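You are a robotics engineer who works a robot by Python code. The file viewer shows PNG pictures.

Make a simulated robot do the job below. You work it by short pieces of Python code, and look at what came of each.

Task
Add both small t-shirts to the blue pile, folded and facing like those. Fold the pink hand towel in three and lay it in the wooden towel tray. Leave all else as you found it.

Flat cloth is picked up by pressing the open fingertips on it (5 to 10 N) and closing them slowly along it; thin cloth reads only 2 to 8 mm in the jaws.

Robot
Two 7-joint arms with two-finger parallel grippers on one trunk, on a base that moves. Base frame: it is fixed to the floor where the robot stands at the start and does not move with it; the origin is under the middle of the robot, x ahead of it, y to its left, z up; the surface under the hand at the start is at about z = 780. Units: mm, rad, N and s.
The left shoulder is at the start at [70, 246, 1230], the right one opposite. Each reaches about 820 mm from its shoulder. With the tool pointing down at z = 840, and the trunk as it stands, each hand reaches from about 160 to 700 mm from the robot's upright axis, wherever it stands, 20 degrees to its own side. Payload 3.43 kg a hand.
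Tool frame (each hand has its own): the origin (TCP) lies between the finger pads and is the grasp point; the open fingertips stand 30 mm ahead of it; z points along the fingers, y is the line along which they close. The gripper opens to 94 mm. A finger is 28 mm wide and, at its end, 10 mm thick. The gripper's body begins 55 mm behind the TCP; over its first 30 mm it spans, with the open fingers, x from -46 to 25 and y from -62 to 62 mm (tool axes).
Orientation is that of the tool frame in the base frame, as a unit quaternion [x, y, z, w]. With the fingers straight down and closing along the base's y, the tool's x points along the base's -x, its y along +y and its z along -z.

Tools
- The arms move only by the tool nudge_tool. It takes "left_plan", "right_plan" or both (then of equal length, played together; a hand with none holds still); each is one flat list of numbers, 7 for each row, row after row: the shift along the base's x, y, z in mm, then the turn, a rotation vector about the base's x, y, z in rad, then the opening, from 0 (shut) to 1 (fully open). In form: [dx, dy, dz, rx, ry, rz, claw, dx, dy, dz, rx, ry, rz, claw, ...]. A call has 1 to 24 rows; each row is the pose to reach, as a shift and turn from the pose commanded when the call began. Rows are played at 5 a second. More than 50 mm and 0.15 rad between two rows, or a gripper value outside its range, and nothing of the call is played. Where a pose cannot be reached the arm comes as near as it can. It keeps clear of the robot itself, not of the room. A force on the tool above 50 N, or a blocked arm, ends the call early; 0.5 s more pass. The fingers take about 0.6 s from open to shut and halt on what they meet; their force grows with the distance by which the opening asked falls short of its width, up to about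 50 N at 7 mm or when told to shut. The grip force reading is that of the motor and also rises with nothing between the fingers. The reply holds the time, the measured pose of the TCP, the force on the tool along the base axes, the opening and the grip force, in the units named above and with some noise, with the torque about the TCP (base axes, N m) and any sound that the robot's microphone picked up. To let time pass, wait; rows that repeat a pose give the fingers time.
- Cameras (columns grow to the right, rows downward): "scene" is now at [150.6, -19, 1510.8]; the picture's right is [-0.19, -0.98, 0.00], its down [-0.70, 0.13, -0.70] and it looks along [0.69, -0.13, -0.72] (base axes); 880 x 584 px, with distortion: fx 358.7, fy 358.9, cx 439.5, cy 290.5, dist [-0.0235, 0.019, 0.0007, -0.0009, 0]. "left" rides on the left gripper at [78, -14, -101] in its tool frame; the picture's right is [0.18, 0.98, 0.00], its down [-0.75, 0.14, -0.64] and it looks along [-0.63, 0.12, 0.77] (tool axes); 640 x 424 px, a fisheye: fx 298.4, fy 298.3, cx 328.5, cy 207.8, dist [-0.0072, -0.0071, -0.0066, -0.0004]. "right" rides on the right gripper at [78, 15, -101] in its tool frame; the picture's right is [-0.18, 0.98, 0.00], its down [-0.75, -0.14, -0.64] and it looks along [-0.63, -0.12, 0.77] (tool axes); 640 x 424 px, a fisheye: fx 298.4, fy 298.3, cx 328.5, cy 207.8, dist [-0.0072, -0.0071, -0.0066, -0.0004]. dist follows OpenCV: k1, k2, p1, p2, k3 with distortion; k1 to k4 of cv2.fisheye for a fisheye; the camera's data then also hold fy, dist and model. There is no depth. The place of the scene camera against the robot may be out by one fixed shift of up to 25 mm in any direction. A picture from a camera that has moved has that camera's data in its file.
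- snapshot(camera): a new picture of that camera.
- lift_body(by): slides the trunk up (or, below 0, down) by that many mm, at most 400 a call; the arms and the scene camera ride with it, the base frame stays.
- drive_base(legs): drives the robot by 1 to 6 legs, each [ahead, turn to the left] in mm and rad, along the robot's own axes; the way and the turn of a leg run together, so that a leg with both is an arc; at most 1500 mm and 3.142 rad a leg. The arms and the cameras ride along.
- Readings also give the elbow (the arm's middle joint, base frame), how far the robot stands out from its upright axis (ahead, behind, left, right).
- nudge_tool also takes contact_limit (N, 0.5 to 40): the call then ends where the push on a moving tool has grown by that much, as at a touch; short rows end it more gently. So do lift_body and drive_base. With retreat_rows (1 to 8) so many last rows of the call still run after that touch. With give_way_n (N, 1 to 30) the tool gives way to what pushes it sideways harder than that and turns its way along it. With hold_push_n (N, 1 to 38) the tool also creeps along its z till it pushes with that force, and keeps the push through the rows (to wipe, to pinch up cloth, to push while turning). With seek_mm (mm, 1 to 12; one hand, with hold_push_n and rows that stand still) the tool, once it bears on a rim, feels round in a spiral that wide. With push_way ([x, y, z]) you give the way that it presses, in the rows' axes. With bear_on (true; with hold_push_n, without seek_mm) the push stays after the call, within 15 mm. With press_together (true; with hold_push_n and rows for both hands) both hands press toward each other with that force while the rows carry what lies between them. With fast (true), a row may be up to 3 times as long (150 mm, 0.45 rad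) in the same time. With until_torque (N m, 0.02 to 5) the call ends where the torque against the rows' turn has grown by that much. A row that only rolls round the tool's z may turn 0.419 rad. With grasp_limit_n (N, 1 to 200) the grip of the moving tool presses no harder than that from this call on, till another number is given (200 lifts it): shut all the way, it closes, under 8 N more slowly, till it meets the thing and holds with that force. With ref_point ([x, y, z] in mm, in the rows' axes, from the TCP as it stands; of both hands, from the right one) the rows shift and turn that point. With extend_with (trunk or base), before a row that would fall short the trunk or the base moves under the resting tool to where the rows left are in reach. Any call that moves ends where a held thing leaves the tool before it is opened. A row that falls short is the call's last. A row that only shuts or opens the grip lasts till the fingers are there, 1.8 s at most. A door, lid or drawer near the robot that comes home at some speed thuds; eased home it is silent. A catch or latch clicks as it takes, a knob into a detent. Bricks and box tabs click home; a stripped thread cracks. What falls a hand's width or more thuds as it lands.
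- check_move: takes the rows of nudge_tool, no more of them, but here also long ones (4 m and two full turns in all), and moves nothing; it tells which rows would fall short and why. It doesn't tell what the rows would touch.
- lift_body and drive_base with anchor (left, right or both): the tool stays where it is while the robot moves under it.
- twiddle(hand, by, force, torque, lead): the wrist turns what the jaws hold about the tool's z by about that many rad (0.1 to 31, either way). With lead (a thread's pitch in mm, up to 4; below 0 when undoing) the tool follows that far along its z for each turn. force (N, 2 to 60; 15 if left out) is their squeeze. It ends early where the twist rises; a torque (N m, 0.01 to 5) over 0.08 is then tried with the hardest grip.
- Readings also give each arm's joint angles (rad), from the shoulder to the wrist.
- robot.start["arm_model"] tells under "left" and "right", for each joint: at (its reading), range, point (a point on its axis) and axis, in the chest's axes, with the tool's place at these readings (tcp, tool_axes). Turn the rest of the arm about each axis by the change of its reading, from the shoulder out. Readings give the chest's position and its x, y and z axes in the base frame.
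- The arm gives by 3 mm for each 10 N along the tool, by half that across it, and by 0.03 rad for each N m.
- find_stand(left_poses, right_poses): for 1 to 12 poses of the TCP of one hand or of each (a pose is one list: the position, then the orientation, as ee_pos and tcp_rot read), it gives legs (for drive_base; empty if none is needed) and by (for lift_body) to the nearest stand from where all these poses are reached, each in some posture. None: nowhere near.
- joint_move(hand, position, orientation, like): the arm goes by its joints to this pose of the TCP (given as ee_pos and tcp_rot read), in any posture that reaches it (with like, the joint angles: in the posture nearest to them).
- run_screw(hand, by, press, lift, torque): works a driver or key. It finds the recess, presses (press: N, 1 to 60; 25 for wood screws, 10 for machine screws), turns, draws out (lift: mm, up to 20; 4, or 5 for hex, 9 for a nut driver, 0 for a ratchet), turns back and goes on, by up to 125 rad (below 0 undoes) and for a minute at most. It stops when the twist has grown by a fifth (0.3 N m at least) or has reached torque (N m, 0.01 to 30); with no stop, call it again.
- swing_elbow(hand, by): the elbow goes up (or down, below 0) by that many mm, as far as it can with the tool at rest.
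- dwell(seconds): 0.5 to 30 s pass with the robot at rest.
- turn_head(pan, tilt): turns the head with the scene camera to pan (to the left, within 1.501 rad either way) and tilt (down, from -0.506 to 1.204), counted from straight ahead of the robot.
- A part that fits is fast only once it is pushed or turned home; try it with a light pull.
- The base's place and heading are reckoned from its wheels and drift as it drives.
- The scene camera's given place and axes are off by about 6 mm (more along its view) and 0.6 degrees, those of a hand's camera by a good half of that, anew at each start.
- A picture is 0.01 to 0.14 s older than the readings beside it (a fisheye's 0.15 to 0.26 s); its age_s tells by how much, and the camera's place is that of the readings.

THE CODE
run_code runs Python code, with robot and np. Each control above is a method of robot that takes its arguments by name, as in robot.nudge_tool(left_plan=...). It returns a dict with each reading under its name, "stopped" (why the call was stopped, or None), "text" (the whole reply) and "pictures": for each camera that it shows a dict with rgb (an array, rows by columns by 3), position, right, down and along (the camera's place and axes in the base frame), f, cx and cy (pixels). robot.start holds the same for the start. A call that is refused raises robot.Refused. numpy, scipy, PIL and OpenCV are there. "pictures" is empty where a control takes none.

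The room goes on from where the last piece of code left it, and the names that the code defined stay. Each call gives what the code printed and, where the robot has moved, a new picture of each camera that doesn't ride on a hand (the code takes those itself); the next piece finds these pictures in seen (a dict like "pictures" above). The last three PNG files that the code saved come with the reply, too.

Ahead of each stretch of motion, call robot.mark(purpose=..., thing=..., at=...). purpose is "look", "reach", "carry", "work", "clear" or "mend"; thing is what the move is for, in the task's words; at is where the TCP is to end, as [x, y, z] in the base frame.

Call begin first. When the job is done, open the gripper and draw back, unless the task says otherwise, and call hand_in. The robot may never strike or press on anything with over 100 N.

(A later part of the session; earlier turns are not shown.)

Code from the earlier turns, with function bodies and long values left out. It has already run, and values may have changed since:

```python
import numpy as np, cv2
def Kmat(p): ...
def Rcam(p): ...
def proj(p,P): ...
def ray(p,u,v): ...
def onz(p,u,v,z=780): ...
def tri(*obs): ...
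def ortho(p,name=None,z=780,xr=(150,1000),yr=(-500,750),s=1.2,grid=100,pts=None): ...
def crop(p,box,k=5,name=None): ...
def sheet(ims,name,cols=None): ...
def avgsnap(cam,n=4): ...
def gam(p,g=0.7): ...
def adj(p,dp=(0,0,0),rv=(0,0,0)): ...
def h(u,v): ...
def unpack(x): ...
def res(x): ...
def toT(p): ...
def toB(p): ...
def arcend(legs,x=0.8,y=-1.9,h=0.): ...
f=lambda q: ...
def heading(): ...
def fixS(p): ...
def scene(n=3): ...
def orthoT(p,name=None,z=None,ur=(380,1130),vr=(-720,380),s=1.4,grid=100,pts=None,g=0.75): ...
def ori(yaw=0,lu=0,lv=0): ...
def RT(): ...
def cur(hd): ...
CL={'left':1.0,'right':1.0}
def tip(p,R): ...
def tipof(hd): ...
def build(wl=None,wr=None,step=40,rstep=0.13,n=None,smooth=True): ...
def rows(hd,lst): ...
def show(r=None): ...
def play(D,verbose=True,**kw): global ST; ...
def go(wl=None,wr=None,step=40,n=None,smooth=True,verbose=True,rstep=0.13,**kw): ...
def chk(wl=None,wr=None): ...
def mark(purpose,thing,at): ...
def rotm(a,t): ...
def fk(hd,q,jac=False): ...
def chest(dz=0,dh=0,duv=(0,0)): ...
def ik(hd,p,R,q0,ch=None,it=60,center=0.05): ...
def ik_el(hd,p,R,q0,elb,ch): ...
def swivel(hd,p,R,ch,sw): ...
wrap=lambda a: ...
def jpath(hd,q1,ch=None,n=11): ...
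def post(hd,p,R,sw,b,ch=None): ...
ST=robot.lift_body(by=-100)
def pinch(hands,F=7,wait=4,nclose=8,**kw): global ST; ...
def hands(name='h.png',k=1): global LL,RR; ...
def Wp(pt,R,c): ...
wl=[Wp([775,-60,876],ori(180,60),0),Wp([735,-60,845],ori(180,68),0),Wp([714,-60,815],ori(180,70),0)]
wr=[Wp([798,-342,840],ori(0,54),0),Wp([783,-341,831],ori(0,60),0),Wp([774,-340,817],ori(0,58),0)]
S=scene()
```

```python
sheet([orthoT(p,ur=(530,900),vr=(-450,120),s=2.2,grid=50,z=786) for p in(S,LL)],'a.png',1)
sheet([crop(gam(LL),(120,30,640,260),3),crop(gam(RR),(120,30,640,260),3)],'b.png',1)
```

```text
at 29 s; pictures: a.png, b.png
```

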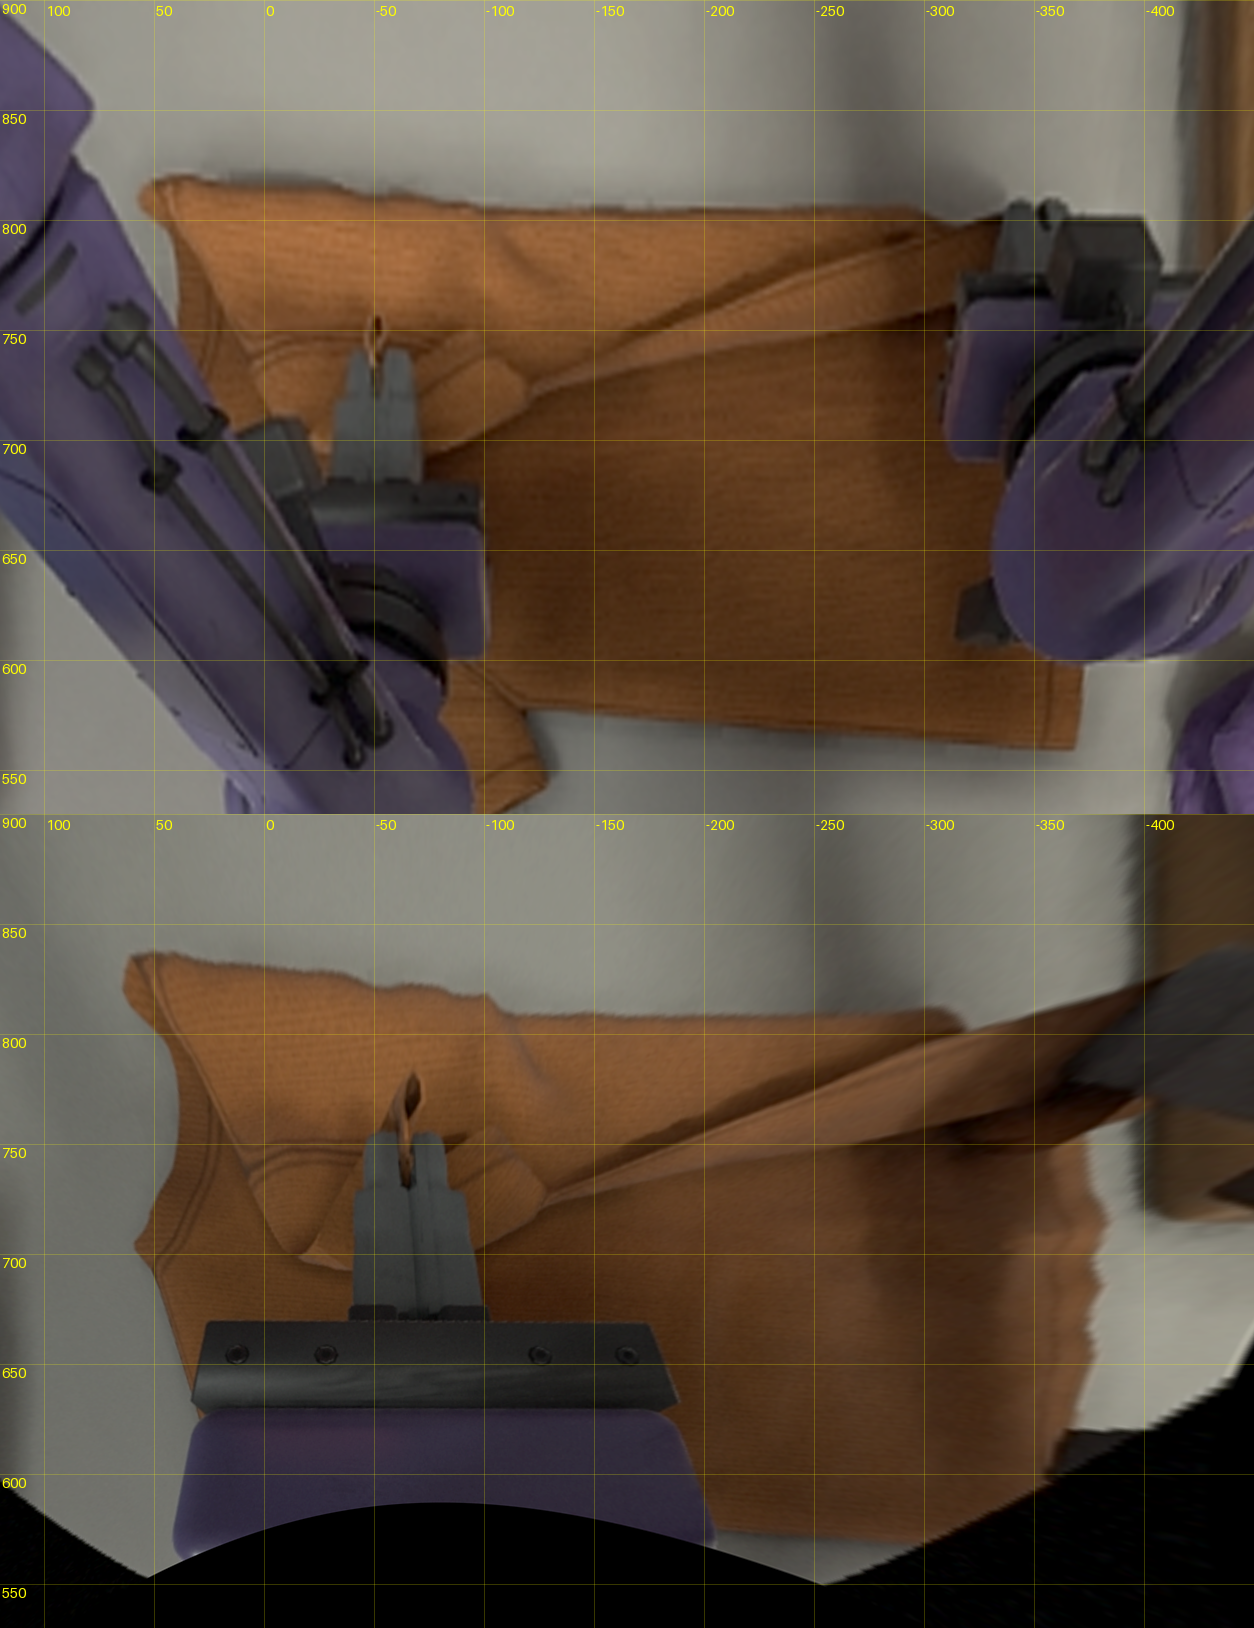

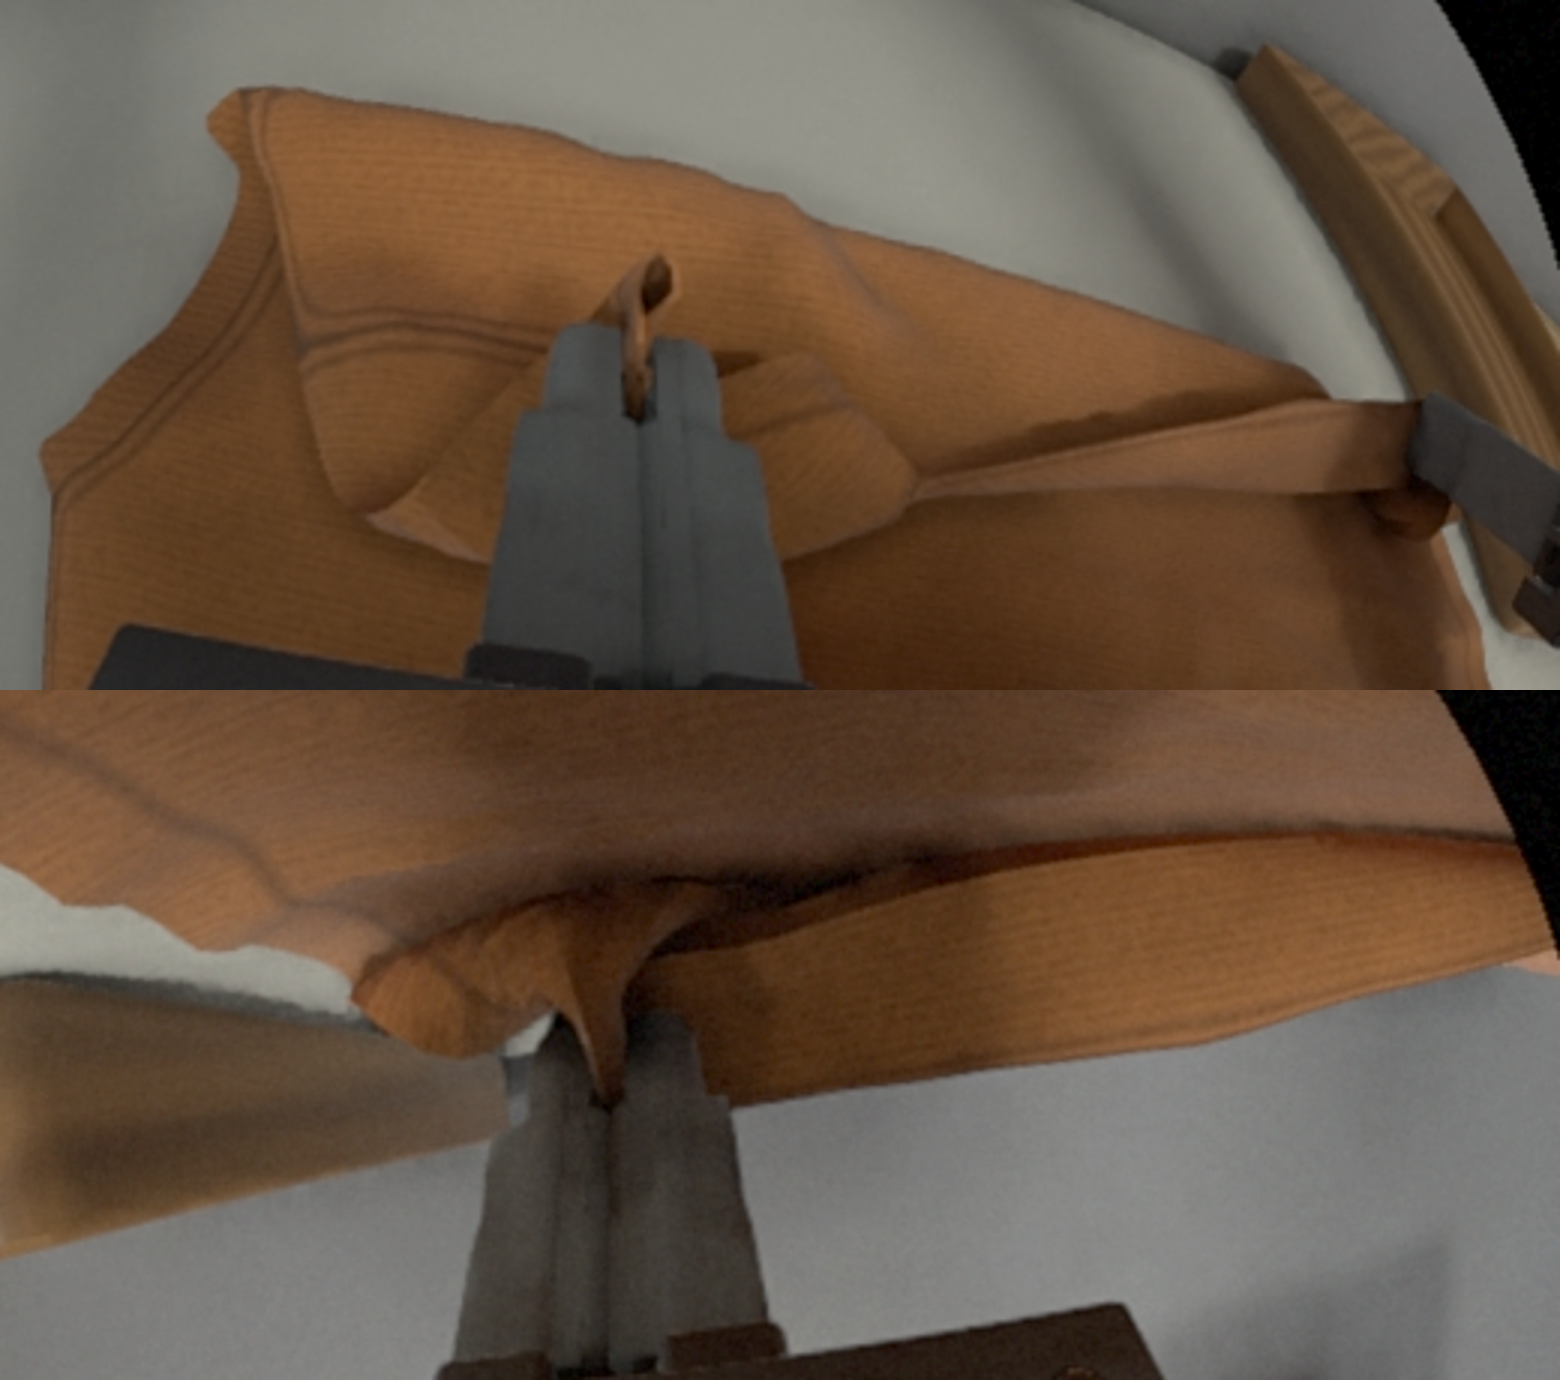

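```python
mark('mend','orange t-shirt',[715,-60,835])
wl=[Wp([762,-60,868],ori(180,80),0),Wp([832,-60,915],ori(180,90),0),Wp([800,-60,893],ori(180,90),0),Wp([766,-60,858],ori(180,86),0),Wp([746,-60,832],ori(180,79),0)]
wr=[Wp([792,-340,836],ori(0,63),0),Wp([814,-340,848],ori(0,69),0),Wp([804,-340,843],ori(0,67),0),Wp([793,-340,832],ori(0,63),0),Wp([786,-340,820],ori(0,59),0)]
chk(wl,wr)
go(wl,wr,step=[25,25,15,15,12],rstep=0.08)
hands();S=scene()
sheet([orthoT(p,ur=(530,900),vr=(-450,120),s=2.2,grid=50,z=786) for p in(S,LL)],'a.png',1)
sheet([crop(gam(LL),(120,30,640,260),3),crop(gam(RR),(120,30,640,260),3)],'b.png',1)
```

```text
every row is in reach
left tcp [716.1 -60.2 837.4] tip [745.5 -60.1 831.6] z [ 0.98  0.   -0.19] F [ 0.4  1.1 -0.6] open 3.6 grip 49.9 elb [ 595.   38. 1188.] q [ 1.87 -0.13  0.4   2.09 -0.38  2.05  2.18]
right tcp [ 759.9 -339.7  835.5] tip [ 785.7 -339.8  820.1] z [ 0.86 -0.   -0.51] F [0.7 4.5 0.8] open 3.6 grip 50.1 elb [ 561. -377. 1265.] q [ 2.16 -0.08  0.17  2.13 -0.13  1.2  -0.45]
t 32.6 stopped None chest z 1129.4
["left joints allow a turn about the tool's z of: [0.873, -1.745]", "right joints allow a turn about the tool's z of: [5.585, -0.524]"]
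at 33 s; pictures: scene, h.png, a.png, b.png
```

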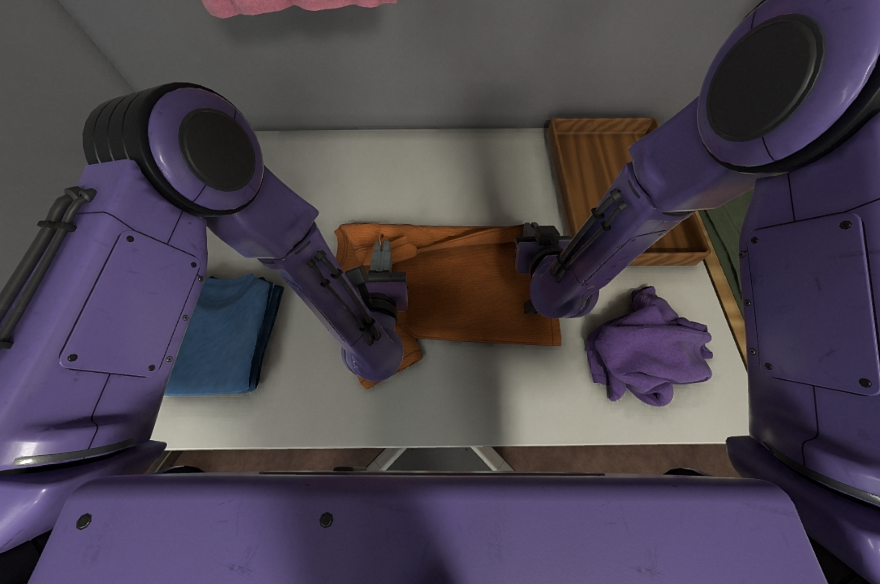

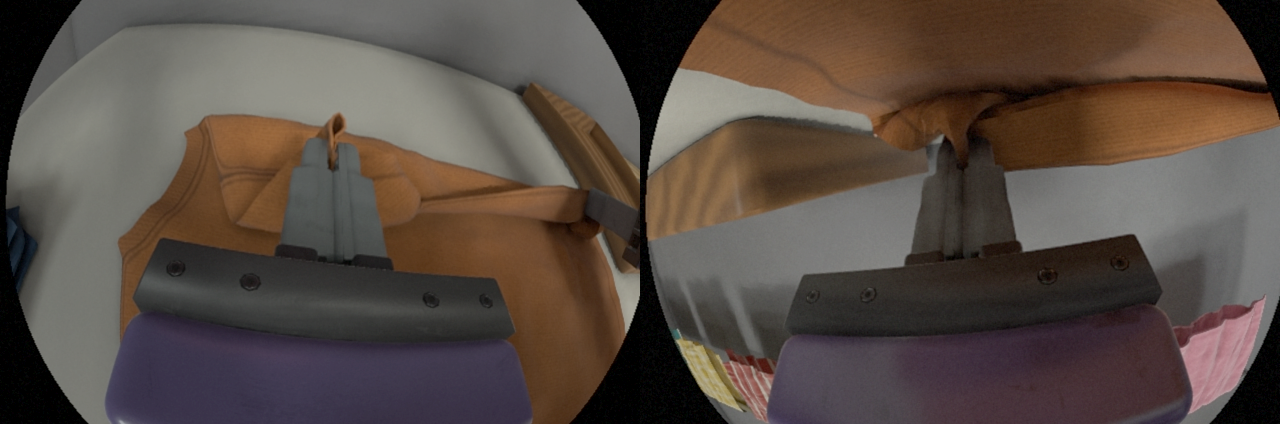

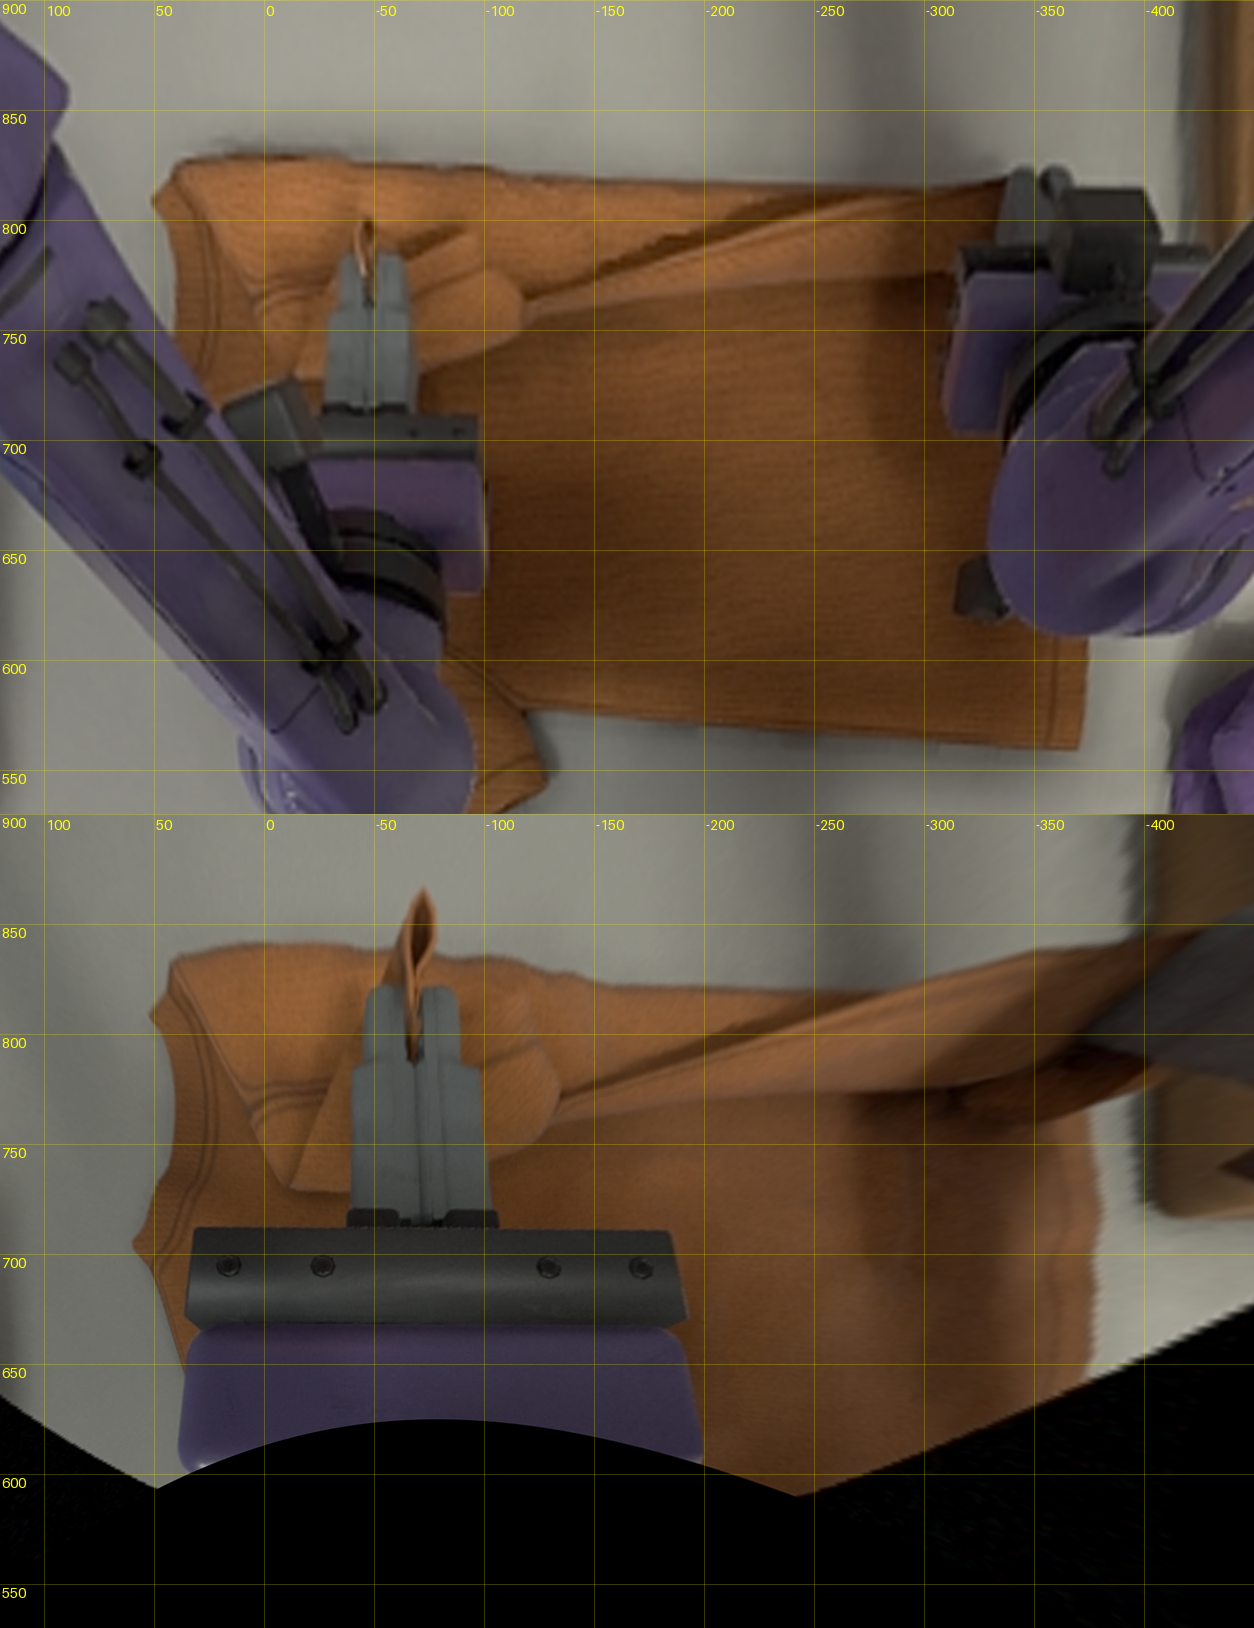

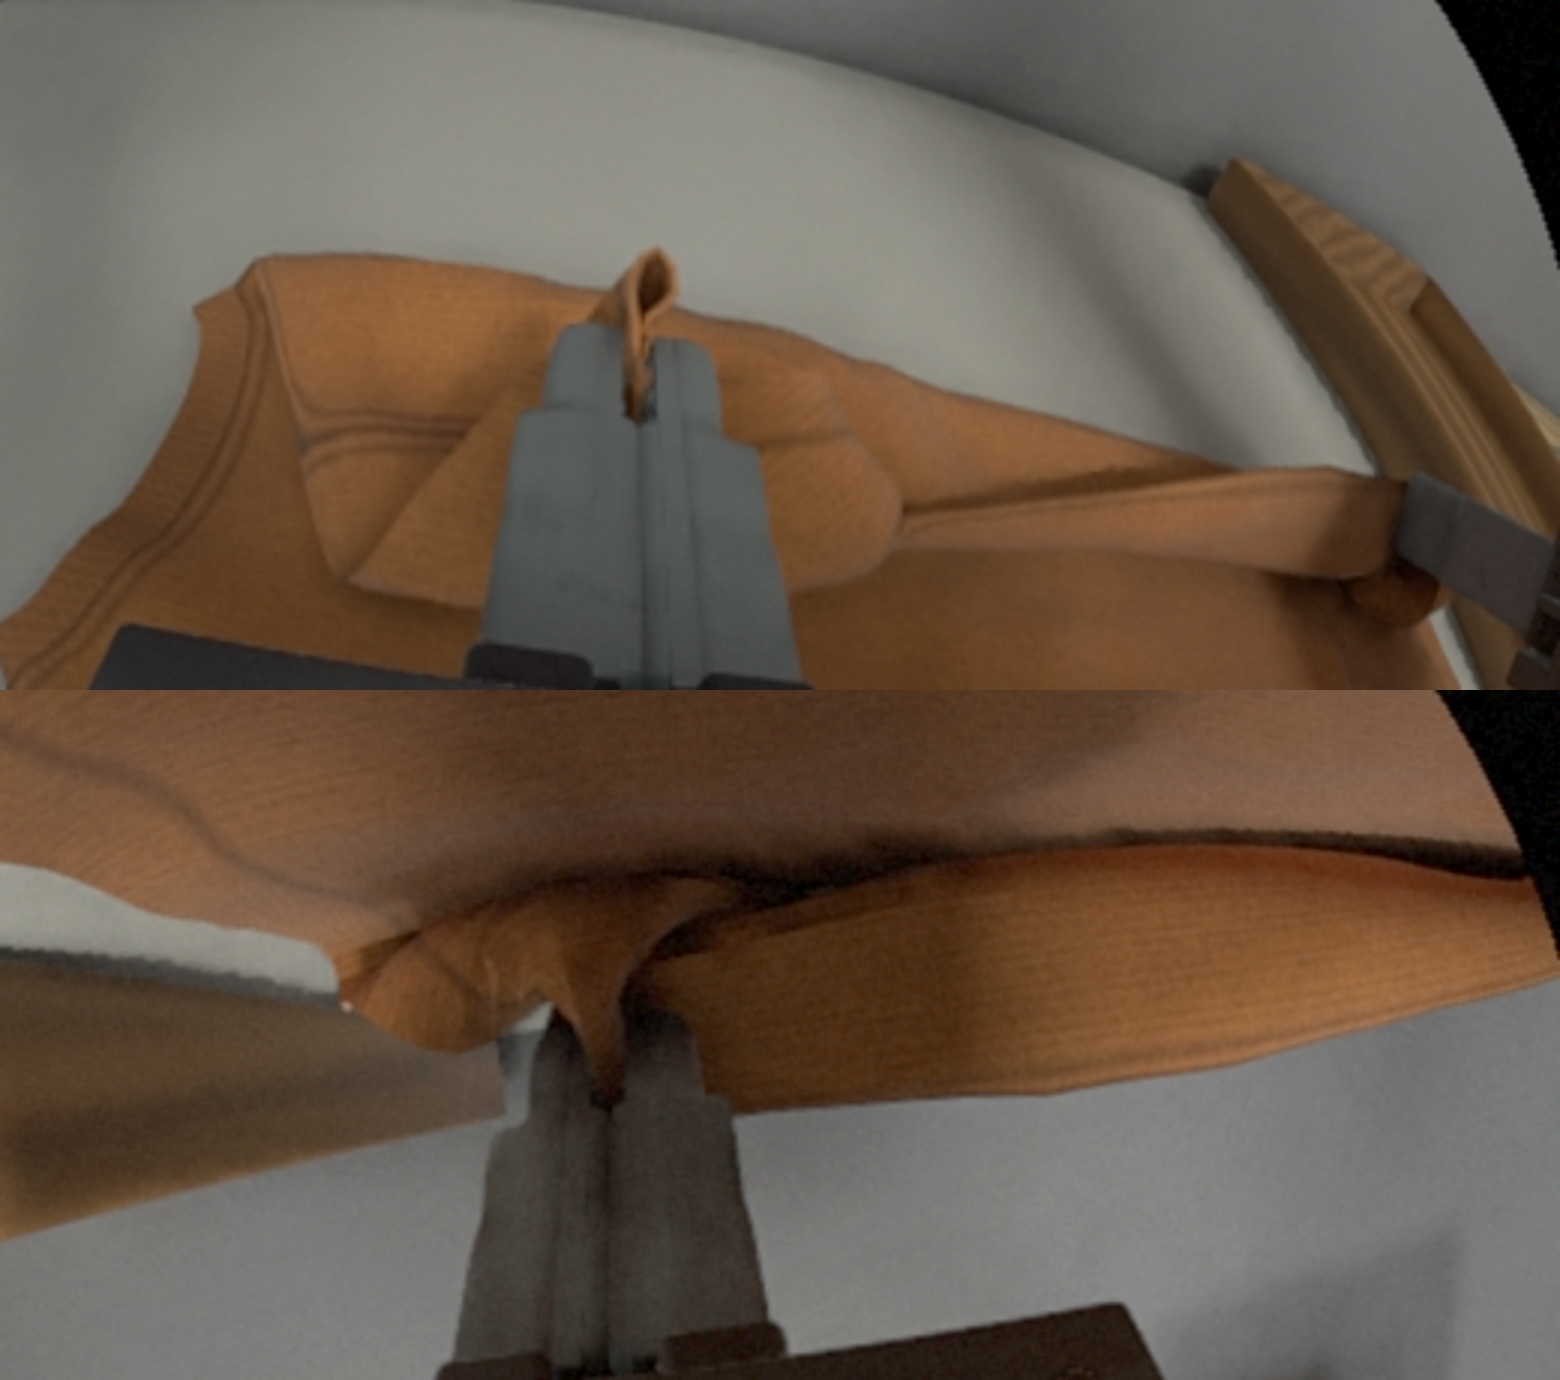

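```python
mark('clear','orange t-shirt',[640,-60,880])
wl=[Wp([740,-60,830],ori(180,78),.25),Wp([700,-60,832],ori(180,76),.4),Wp([660,-60,865],ori(180,55),.4)]
wr=[Wp([780,-340,818],ori(0,58),.25),Wp([745,-340,820],ori(0,55),.4),Wp([700,-340,860],ori(0,40),.4)]
go(wl,wr,step=25,rstep=0.13)
hands();S=scene()
sheet([orthoT(p,ur=(530,900),vr=(-450,120),s=2.2,grid=50,z=786) for p in(S,LL)],'a.png',1)
sheet([crop(gam(LL),(120,30,640,260),3),crop(gam(RR),(120,30,640,260),3)],'b.png',1)
```

```text
left tcp [635.8 -59.9 882.5] tip [660.3 -59.7 865.2] z [ 0.82  0.   -0.58] F [-0.1  1.8 -1. ] open 37.8 grip 0.0 elb [ 578.  136. 1246.] q [ 2.07  0.23  0.69  2.48 -0.    1.74  2.01]
right tcp [ 681.1 -340.1  882.8] tip [ 700.4 -340.3  859.8] z [ 0.64 -0.01 -0.77] F [0.4 2.1 0.4] open 37.6 grip 0.1 elb [ 491. -400. 1352.] q [ 2.54  0.01  0.25  2.42  0.23  0.7  -0.49]
t 35.1 stopped None chest z 1129.3
["left joints allow a turn about the tool's z of: [1.571, -2.793]", "right joints allow a turn about the tool's z of: [5.76, -0.698]"]
at 35 s; pictures: scene, h.png, a.png, b.png
```

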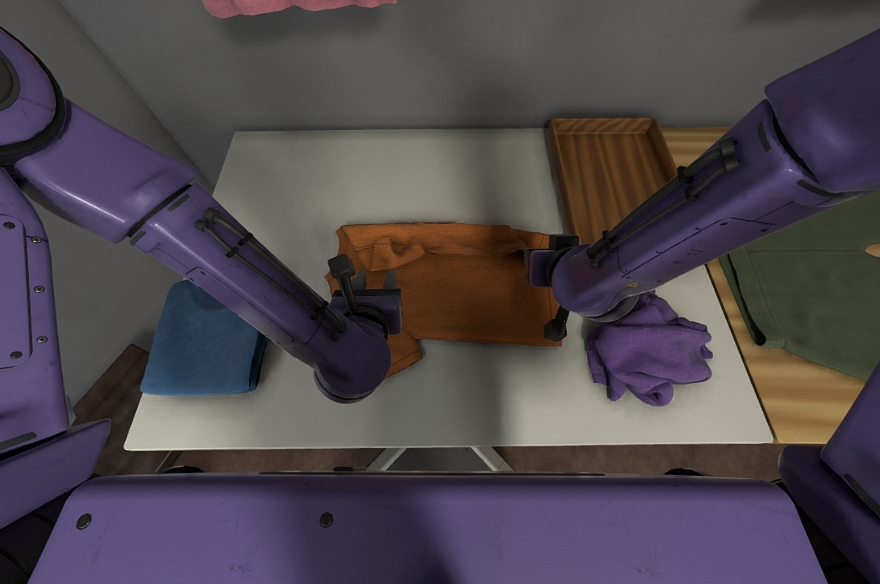

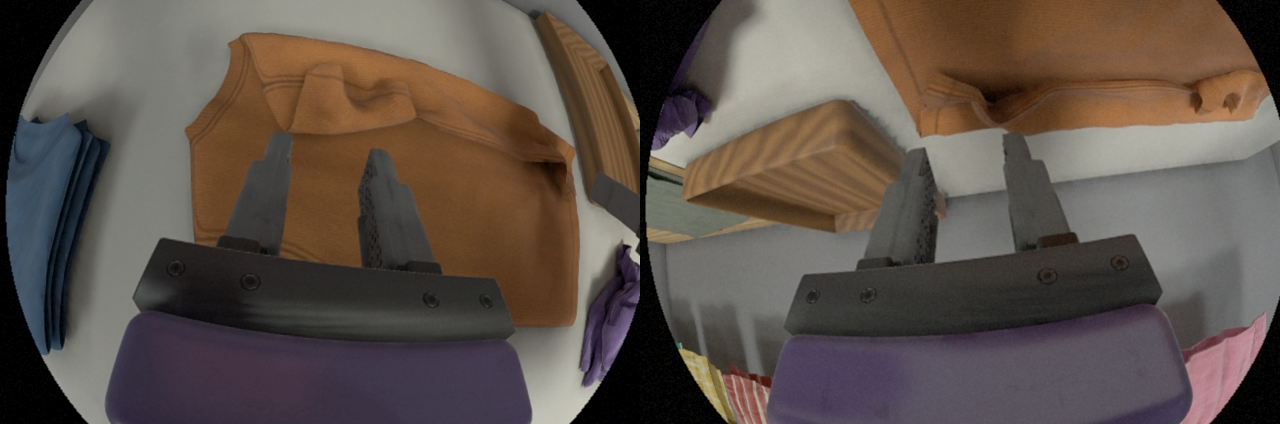

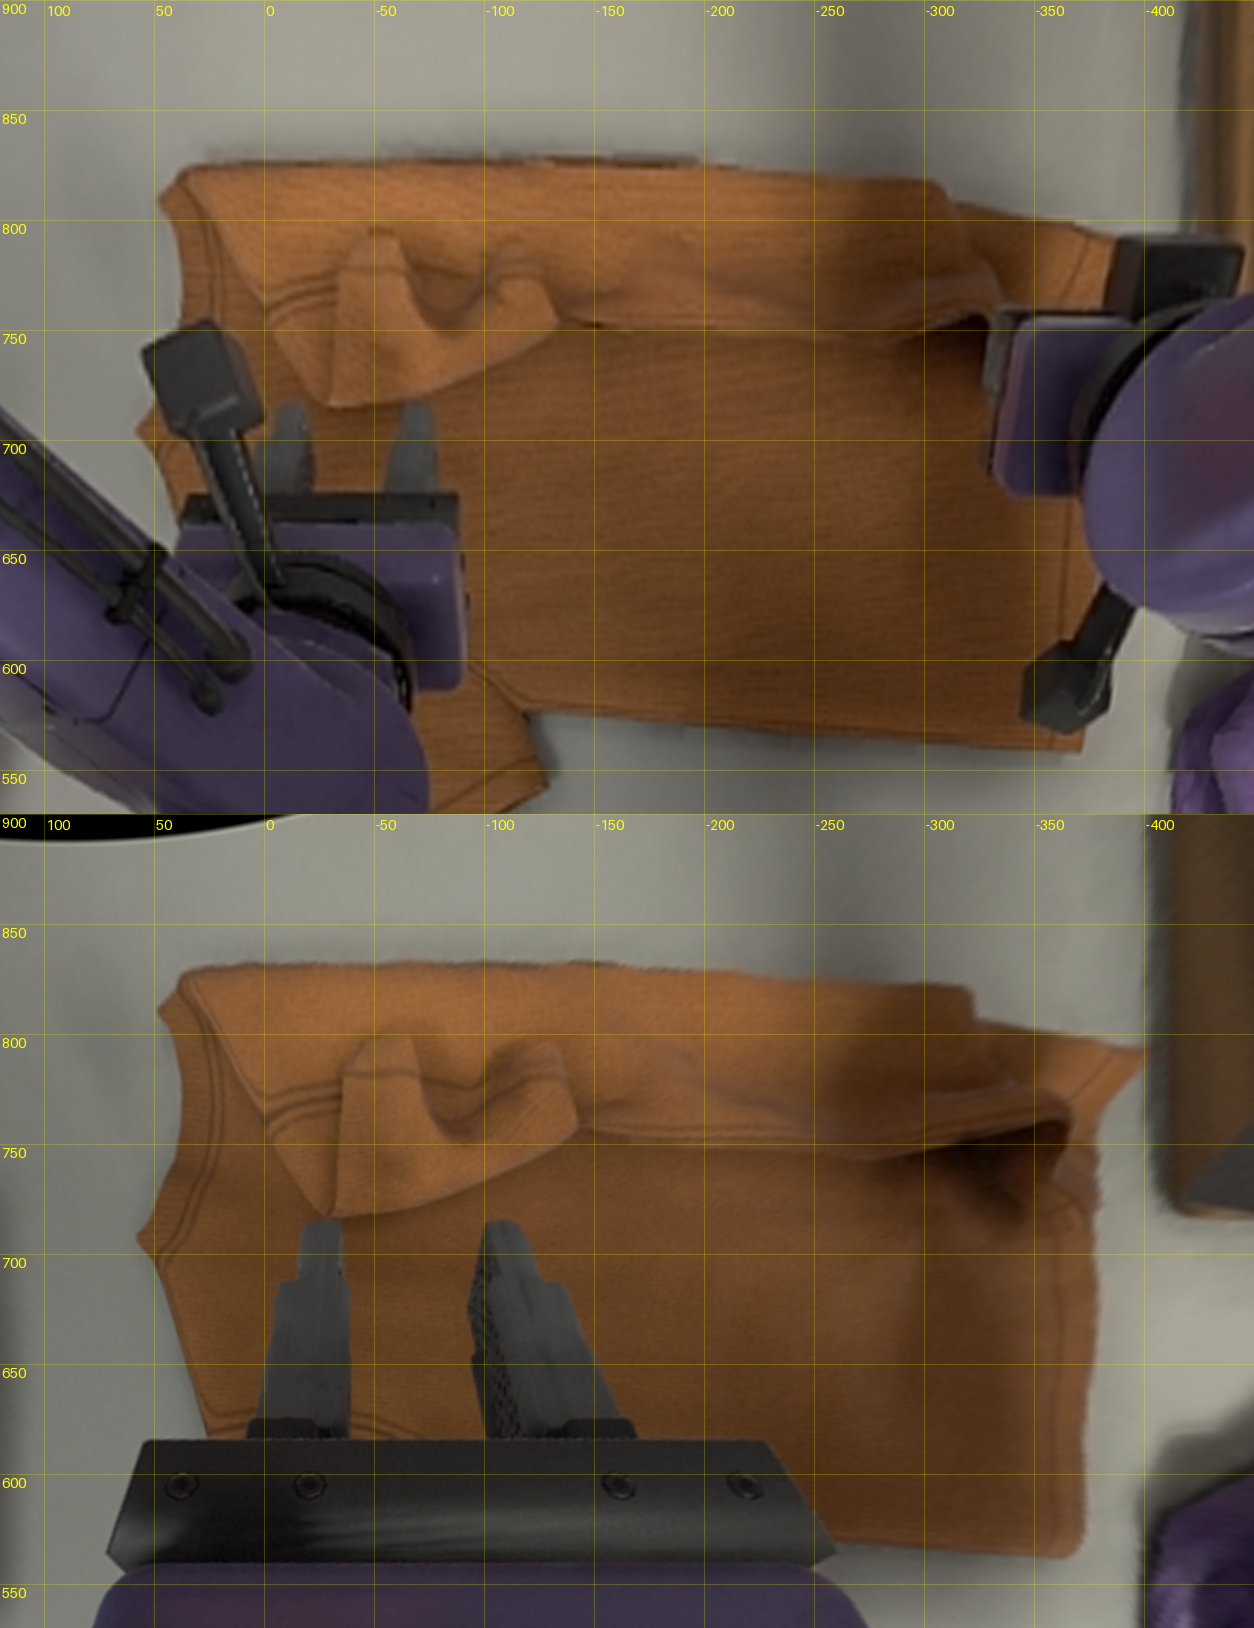

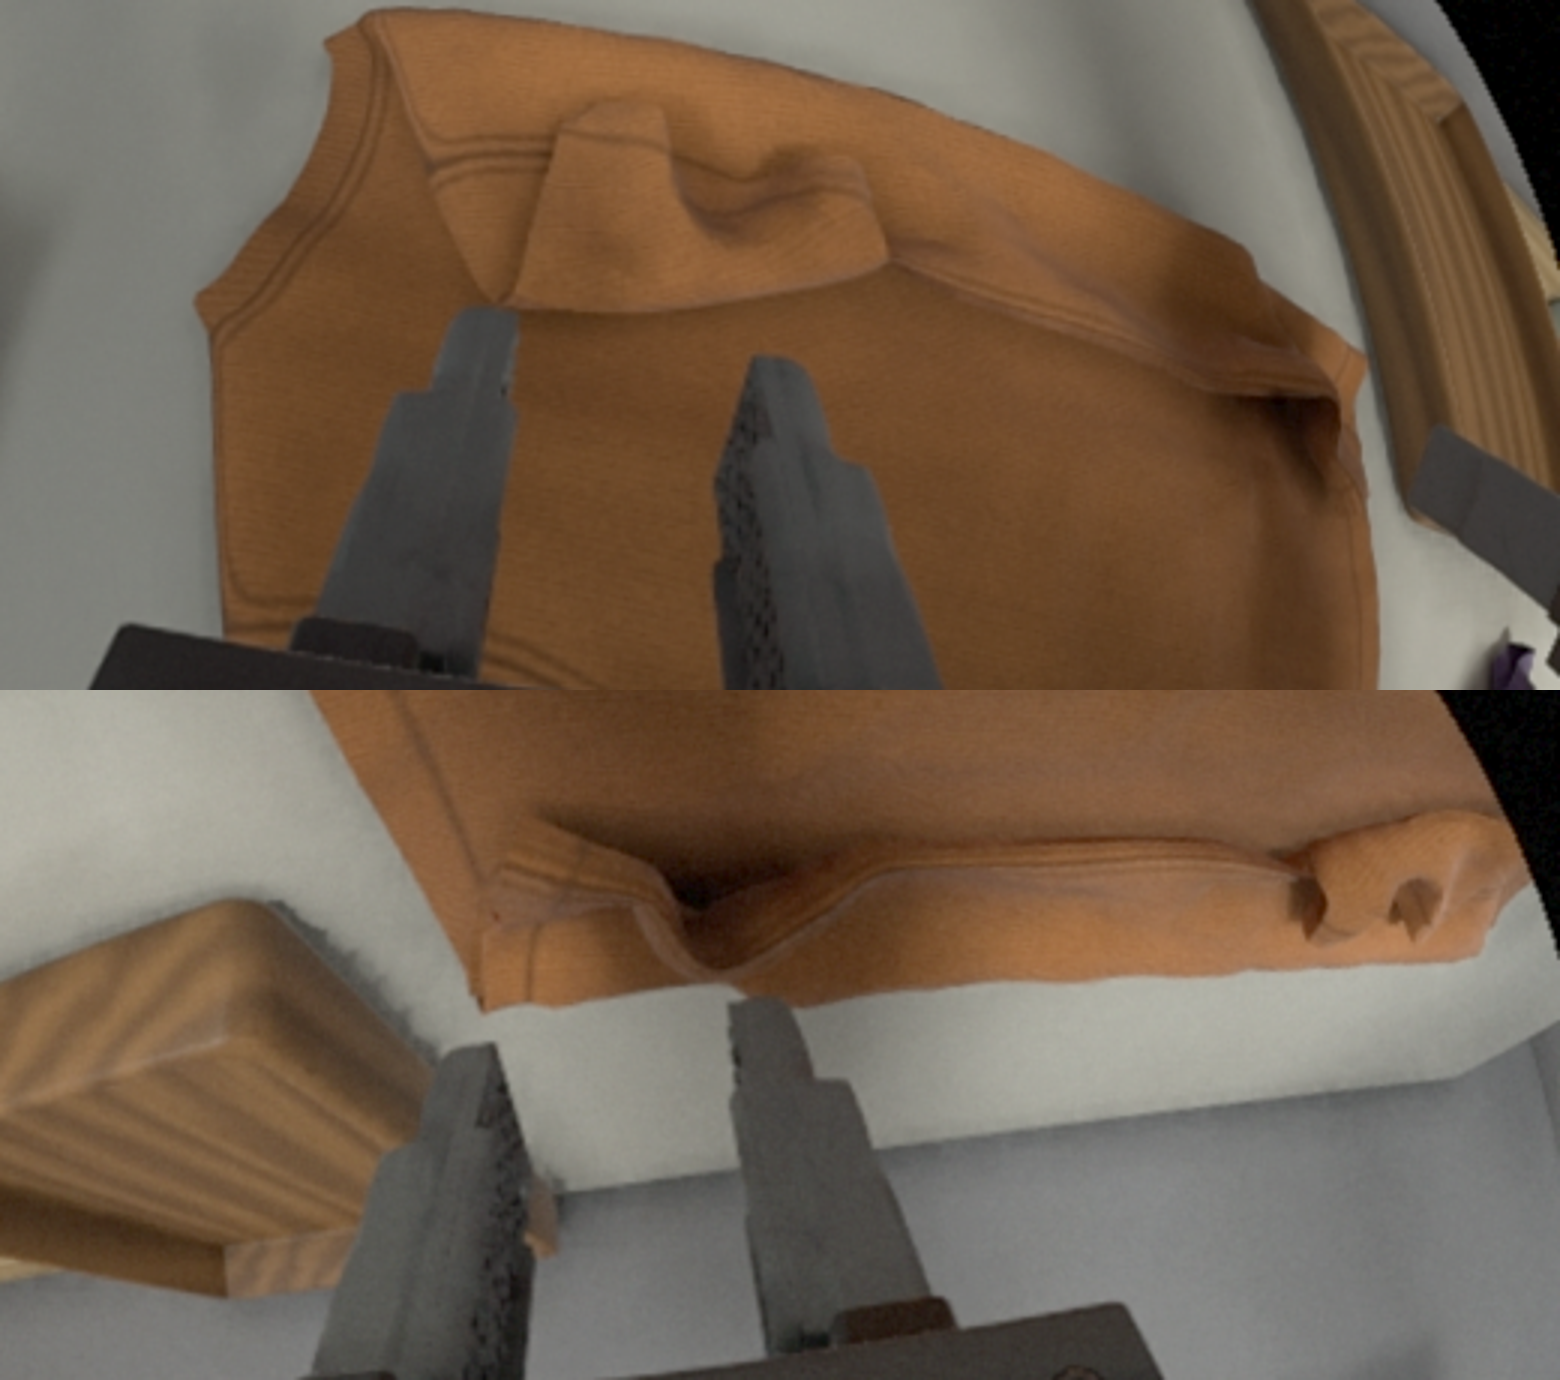

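```python
mark('work','orange t-shirt',[670,-80,825])
wl=[Wp([745,-75,852],ori(180,30),.5),Wp([802,-82,828],ori(180,8),.5),Wp([799,-82,798],ori(180,5),.5),Wp([740,-82,795],ori(180,5),.5),Wp([672,-80,795],ori(180,5),.5),Wp([610,-70,835],ori(140,0),.44),Wp([535,-60,830],ori(90,0),.38)]
wr=[Wp([680,-340,870],ori(-10,28),.4),Wp([660,-342,872],ori(-25,18),.4),Wp([645,-344,868],ori(-35,12),.4),Wp([625,-346,860],ori(-52,6),.4),Wp([608,-348,850],ori(-68,2),.4),Wp([595,-350,840],ori(-82,0),.38),Wp([585,-351,830],ori(-90,0),.38)]
chk(wl,wr)
go(wl,wr,step=[40,30,15,18,18,35,35],rstep=0.14)
hands();S=scene()
orthoT(S,'a.png',ur=(450,900),vr=(-450,120),s=2.4,grid=50,z=784)
sheet([orthoT(p,ur=(460,660),vr=vr,s=3,grid=20,z=783) for p,vr in((LL,(-160,40)),(RR,(-440,-240)))],'b.png',2)
```

```text
every row is in reach
left tcp [534.7 -60.1 860.4] tip [534.6 -60.3 830.4] z [-0.   -0.01 -1.  ] F [ 0.2  1.2 -0.3] open 35.8 grip 0.0 elb [ 553.  214. 1247.] q [ 2.11  0.52  0.84  2.42  1.28  1.09 -0.12]
right tcp [ 585.4 -351.5  860. ] tip [ 585.2 -351.5  830. ] z [-0.01  0.   -1.  ] F [0.6 0.2 0.1] open 34.6 grip 0.0 elb [ 485. -544. 1307.] q [ 2.44  0.54  0.38  2.35  1.62  0.78 -0.57]
t 43.7 stopped None chest z 1129.3
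["left joints allow a turn about the tool's z of: [2.793, -4.538]", "right joints allow a turn about the tool's z of: [4.189, -2.443]"]
at 44 s; pictures: scene, h.png, a.png, b.png
```

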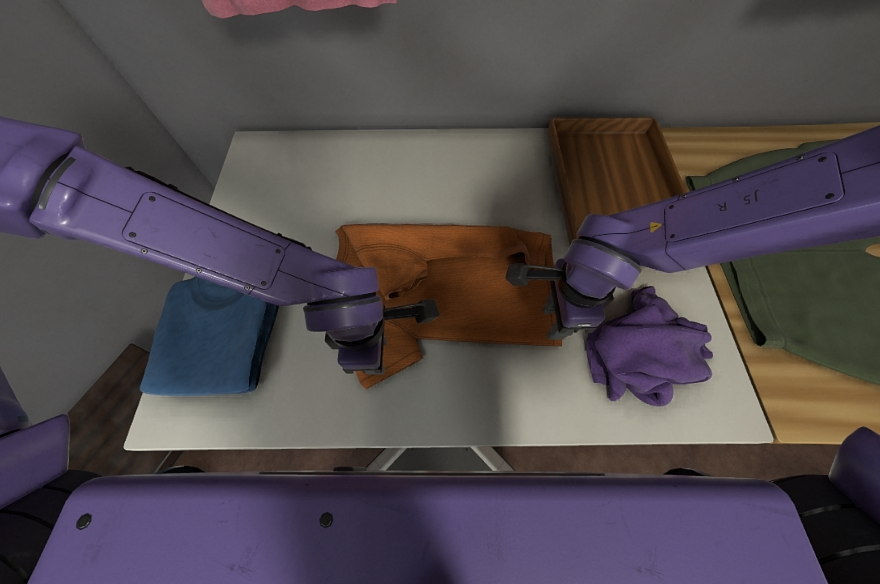

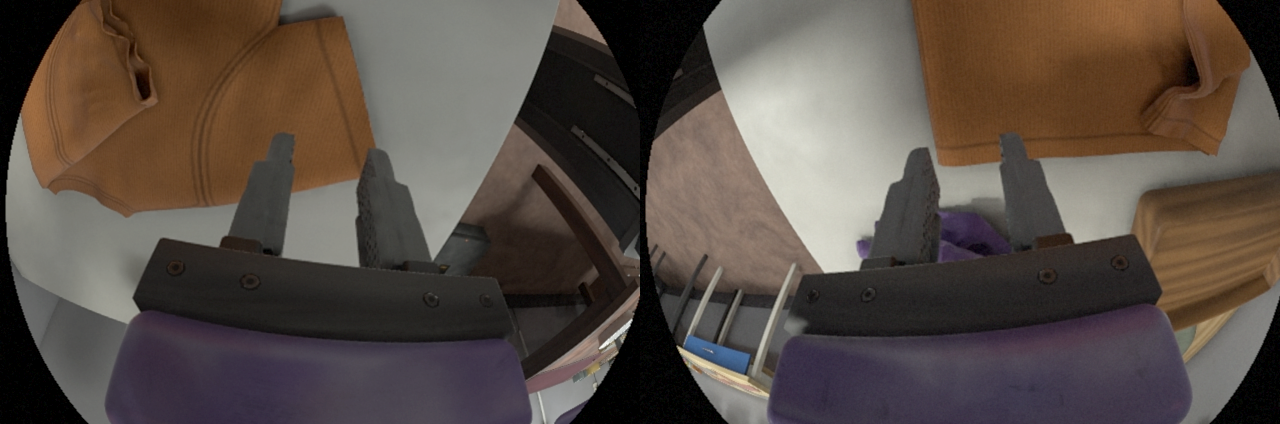

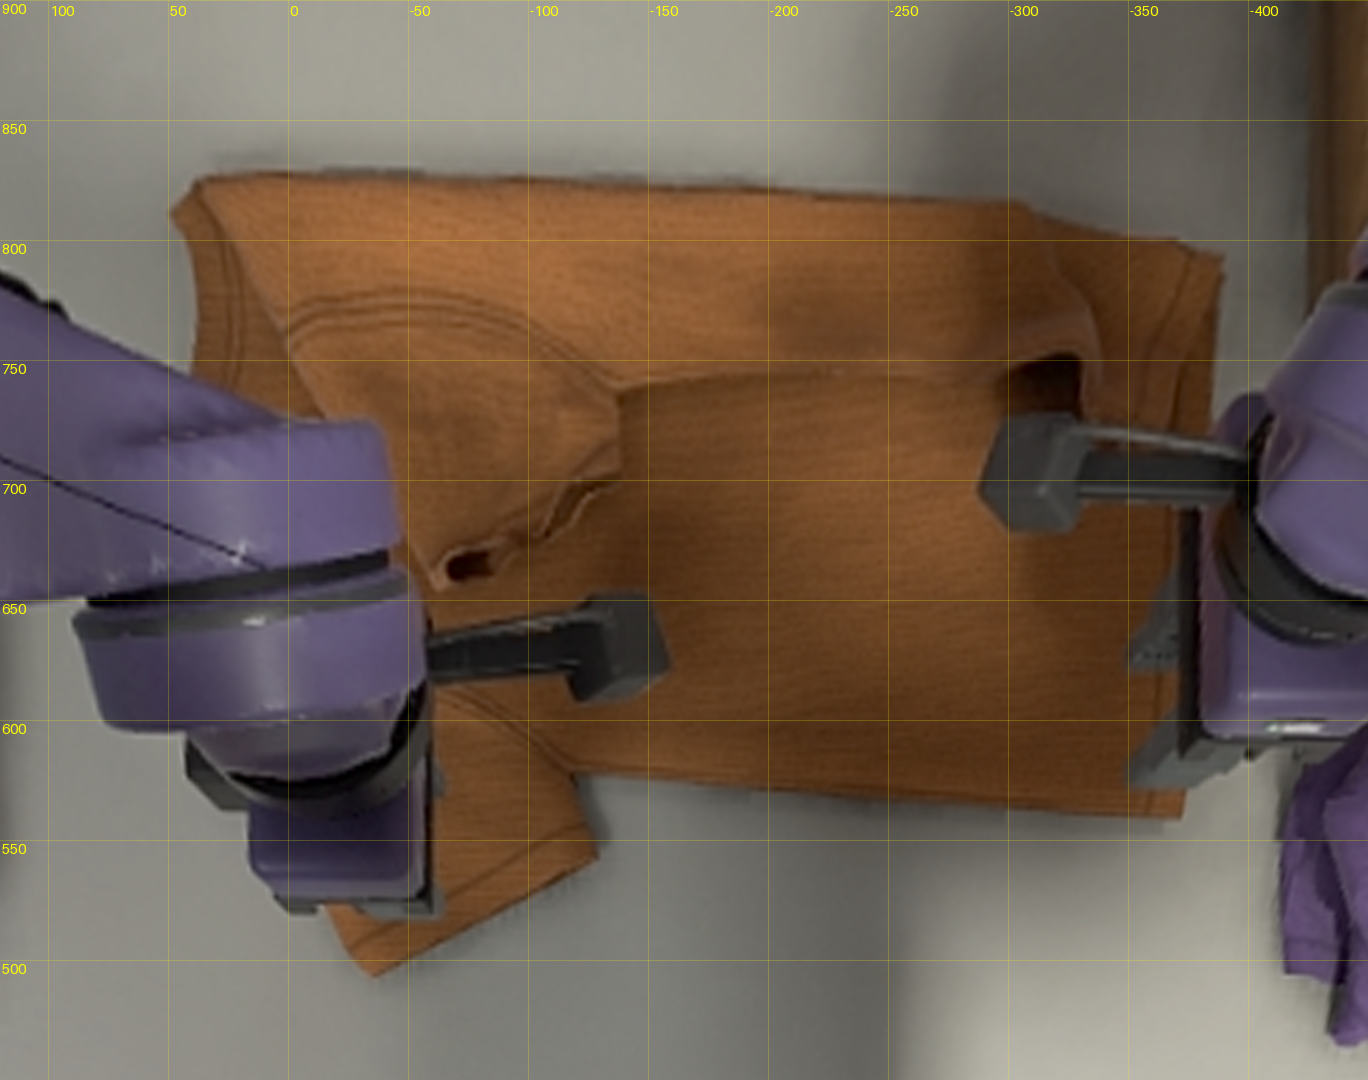

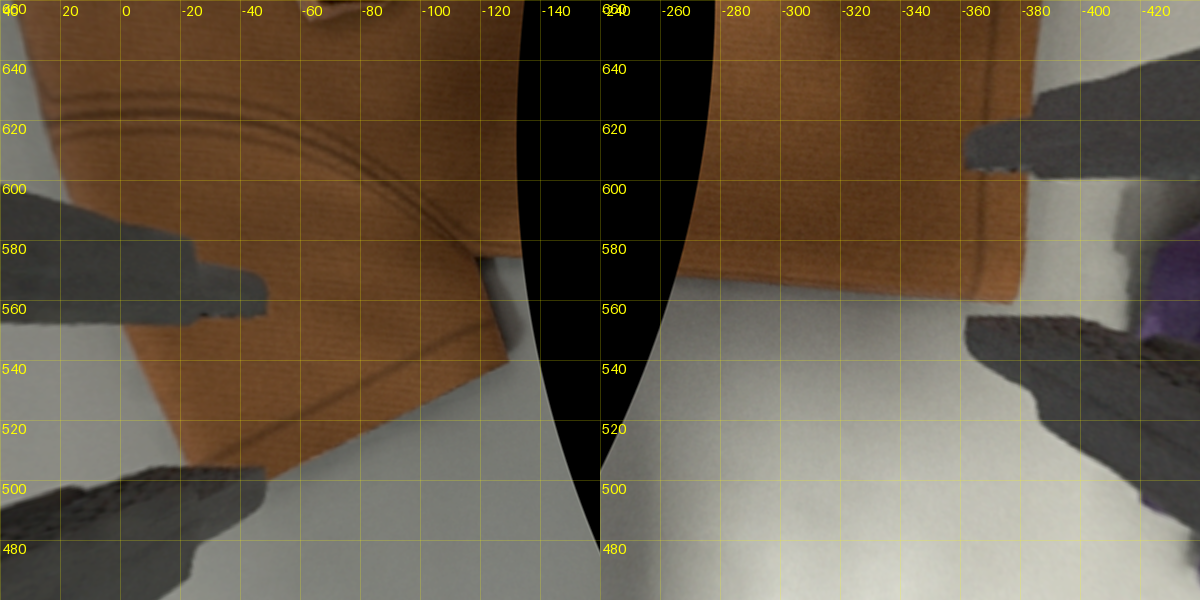

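```python
def pinch(hs,F=7,wait=4,nclose=6,shift=None,**kw):
    global ST
    a={}
    for k in hs:
        c0=CL[k];cs=np.array([c0]*wait+list(np.linspace(c0,0,nclose+1)[1:])+[0])
        fr=np.r_[1-cs[1:]/c0,1];sh=toB(np.array((shift or {}).get(k,[0,0,0]),float))
        a[k+'_plan']=[float(v) for c,f in zip(cs,fr) for v in(*(sh*f),0,0,0,c)]
    ST=robot.nudge_tool(**a,hold_push_n=F,push_way=[0,0,-1],**kw)
    for k in hs: CL[k]=0.
    show()
mark('reach','orange t-shirt',[531,-58,812])
go([Wp([531,-58,787],ori(90),.38)],[Wp([583,-358,787],ori(-90),.38)],step=15,verbose=False)
pinch(['left','right'],shift={'left':[16,0,0],'right':[16,0,0]})
hands();S=scene()
sheet([crop(gam(p),(180,40,480,260),3) for p in(LL,RR)],'b.png')
orthoT(S,'a.png',ur=(450,900),vr=(-450,120),s=2.4,grid=50,z=784)
```

```text
left tcp [546.1 -58.  812.9] tip [546.1 -58.  782.9] z [ 0.  0. -1.] F [-2.1  1.2  5.6] open 3.4 grip 50.1 elb [ 572.  197. 1220.] q [ 1.99  0.46  0.76  2.33  1.17  1.02 -0.06]
right tcp [ 597.3 -356.9  812.3] tip [ 597.4 -356.9  782.3] z [ 0. -0. -1.] F [-2.  -0.7  9. ] open 5.2 grip 7.0 elb [ 518. -530. 1278.] q [ 2.28  0.49  0.36  2.26  1.5   0.69 -0.44]
t 52.1 stopped None chest z 1129.3
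["left joints allow a turn about the tool's z of: [3.142, -4.712]", "right joints allow a turn about the tool's z of: [3.665, -2.443]"]
at 52 s; pictures: scene, h.png, b.png, a.png
```

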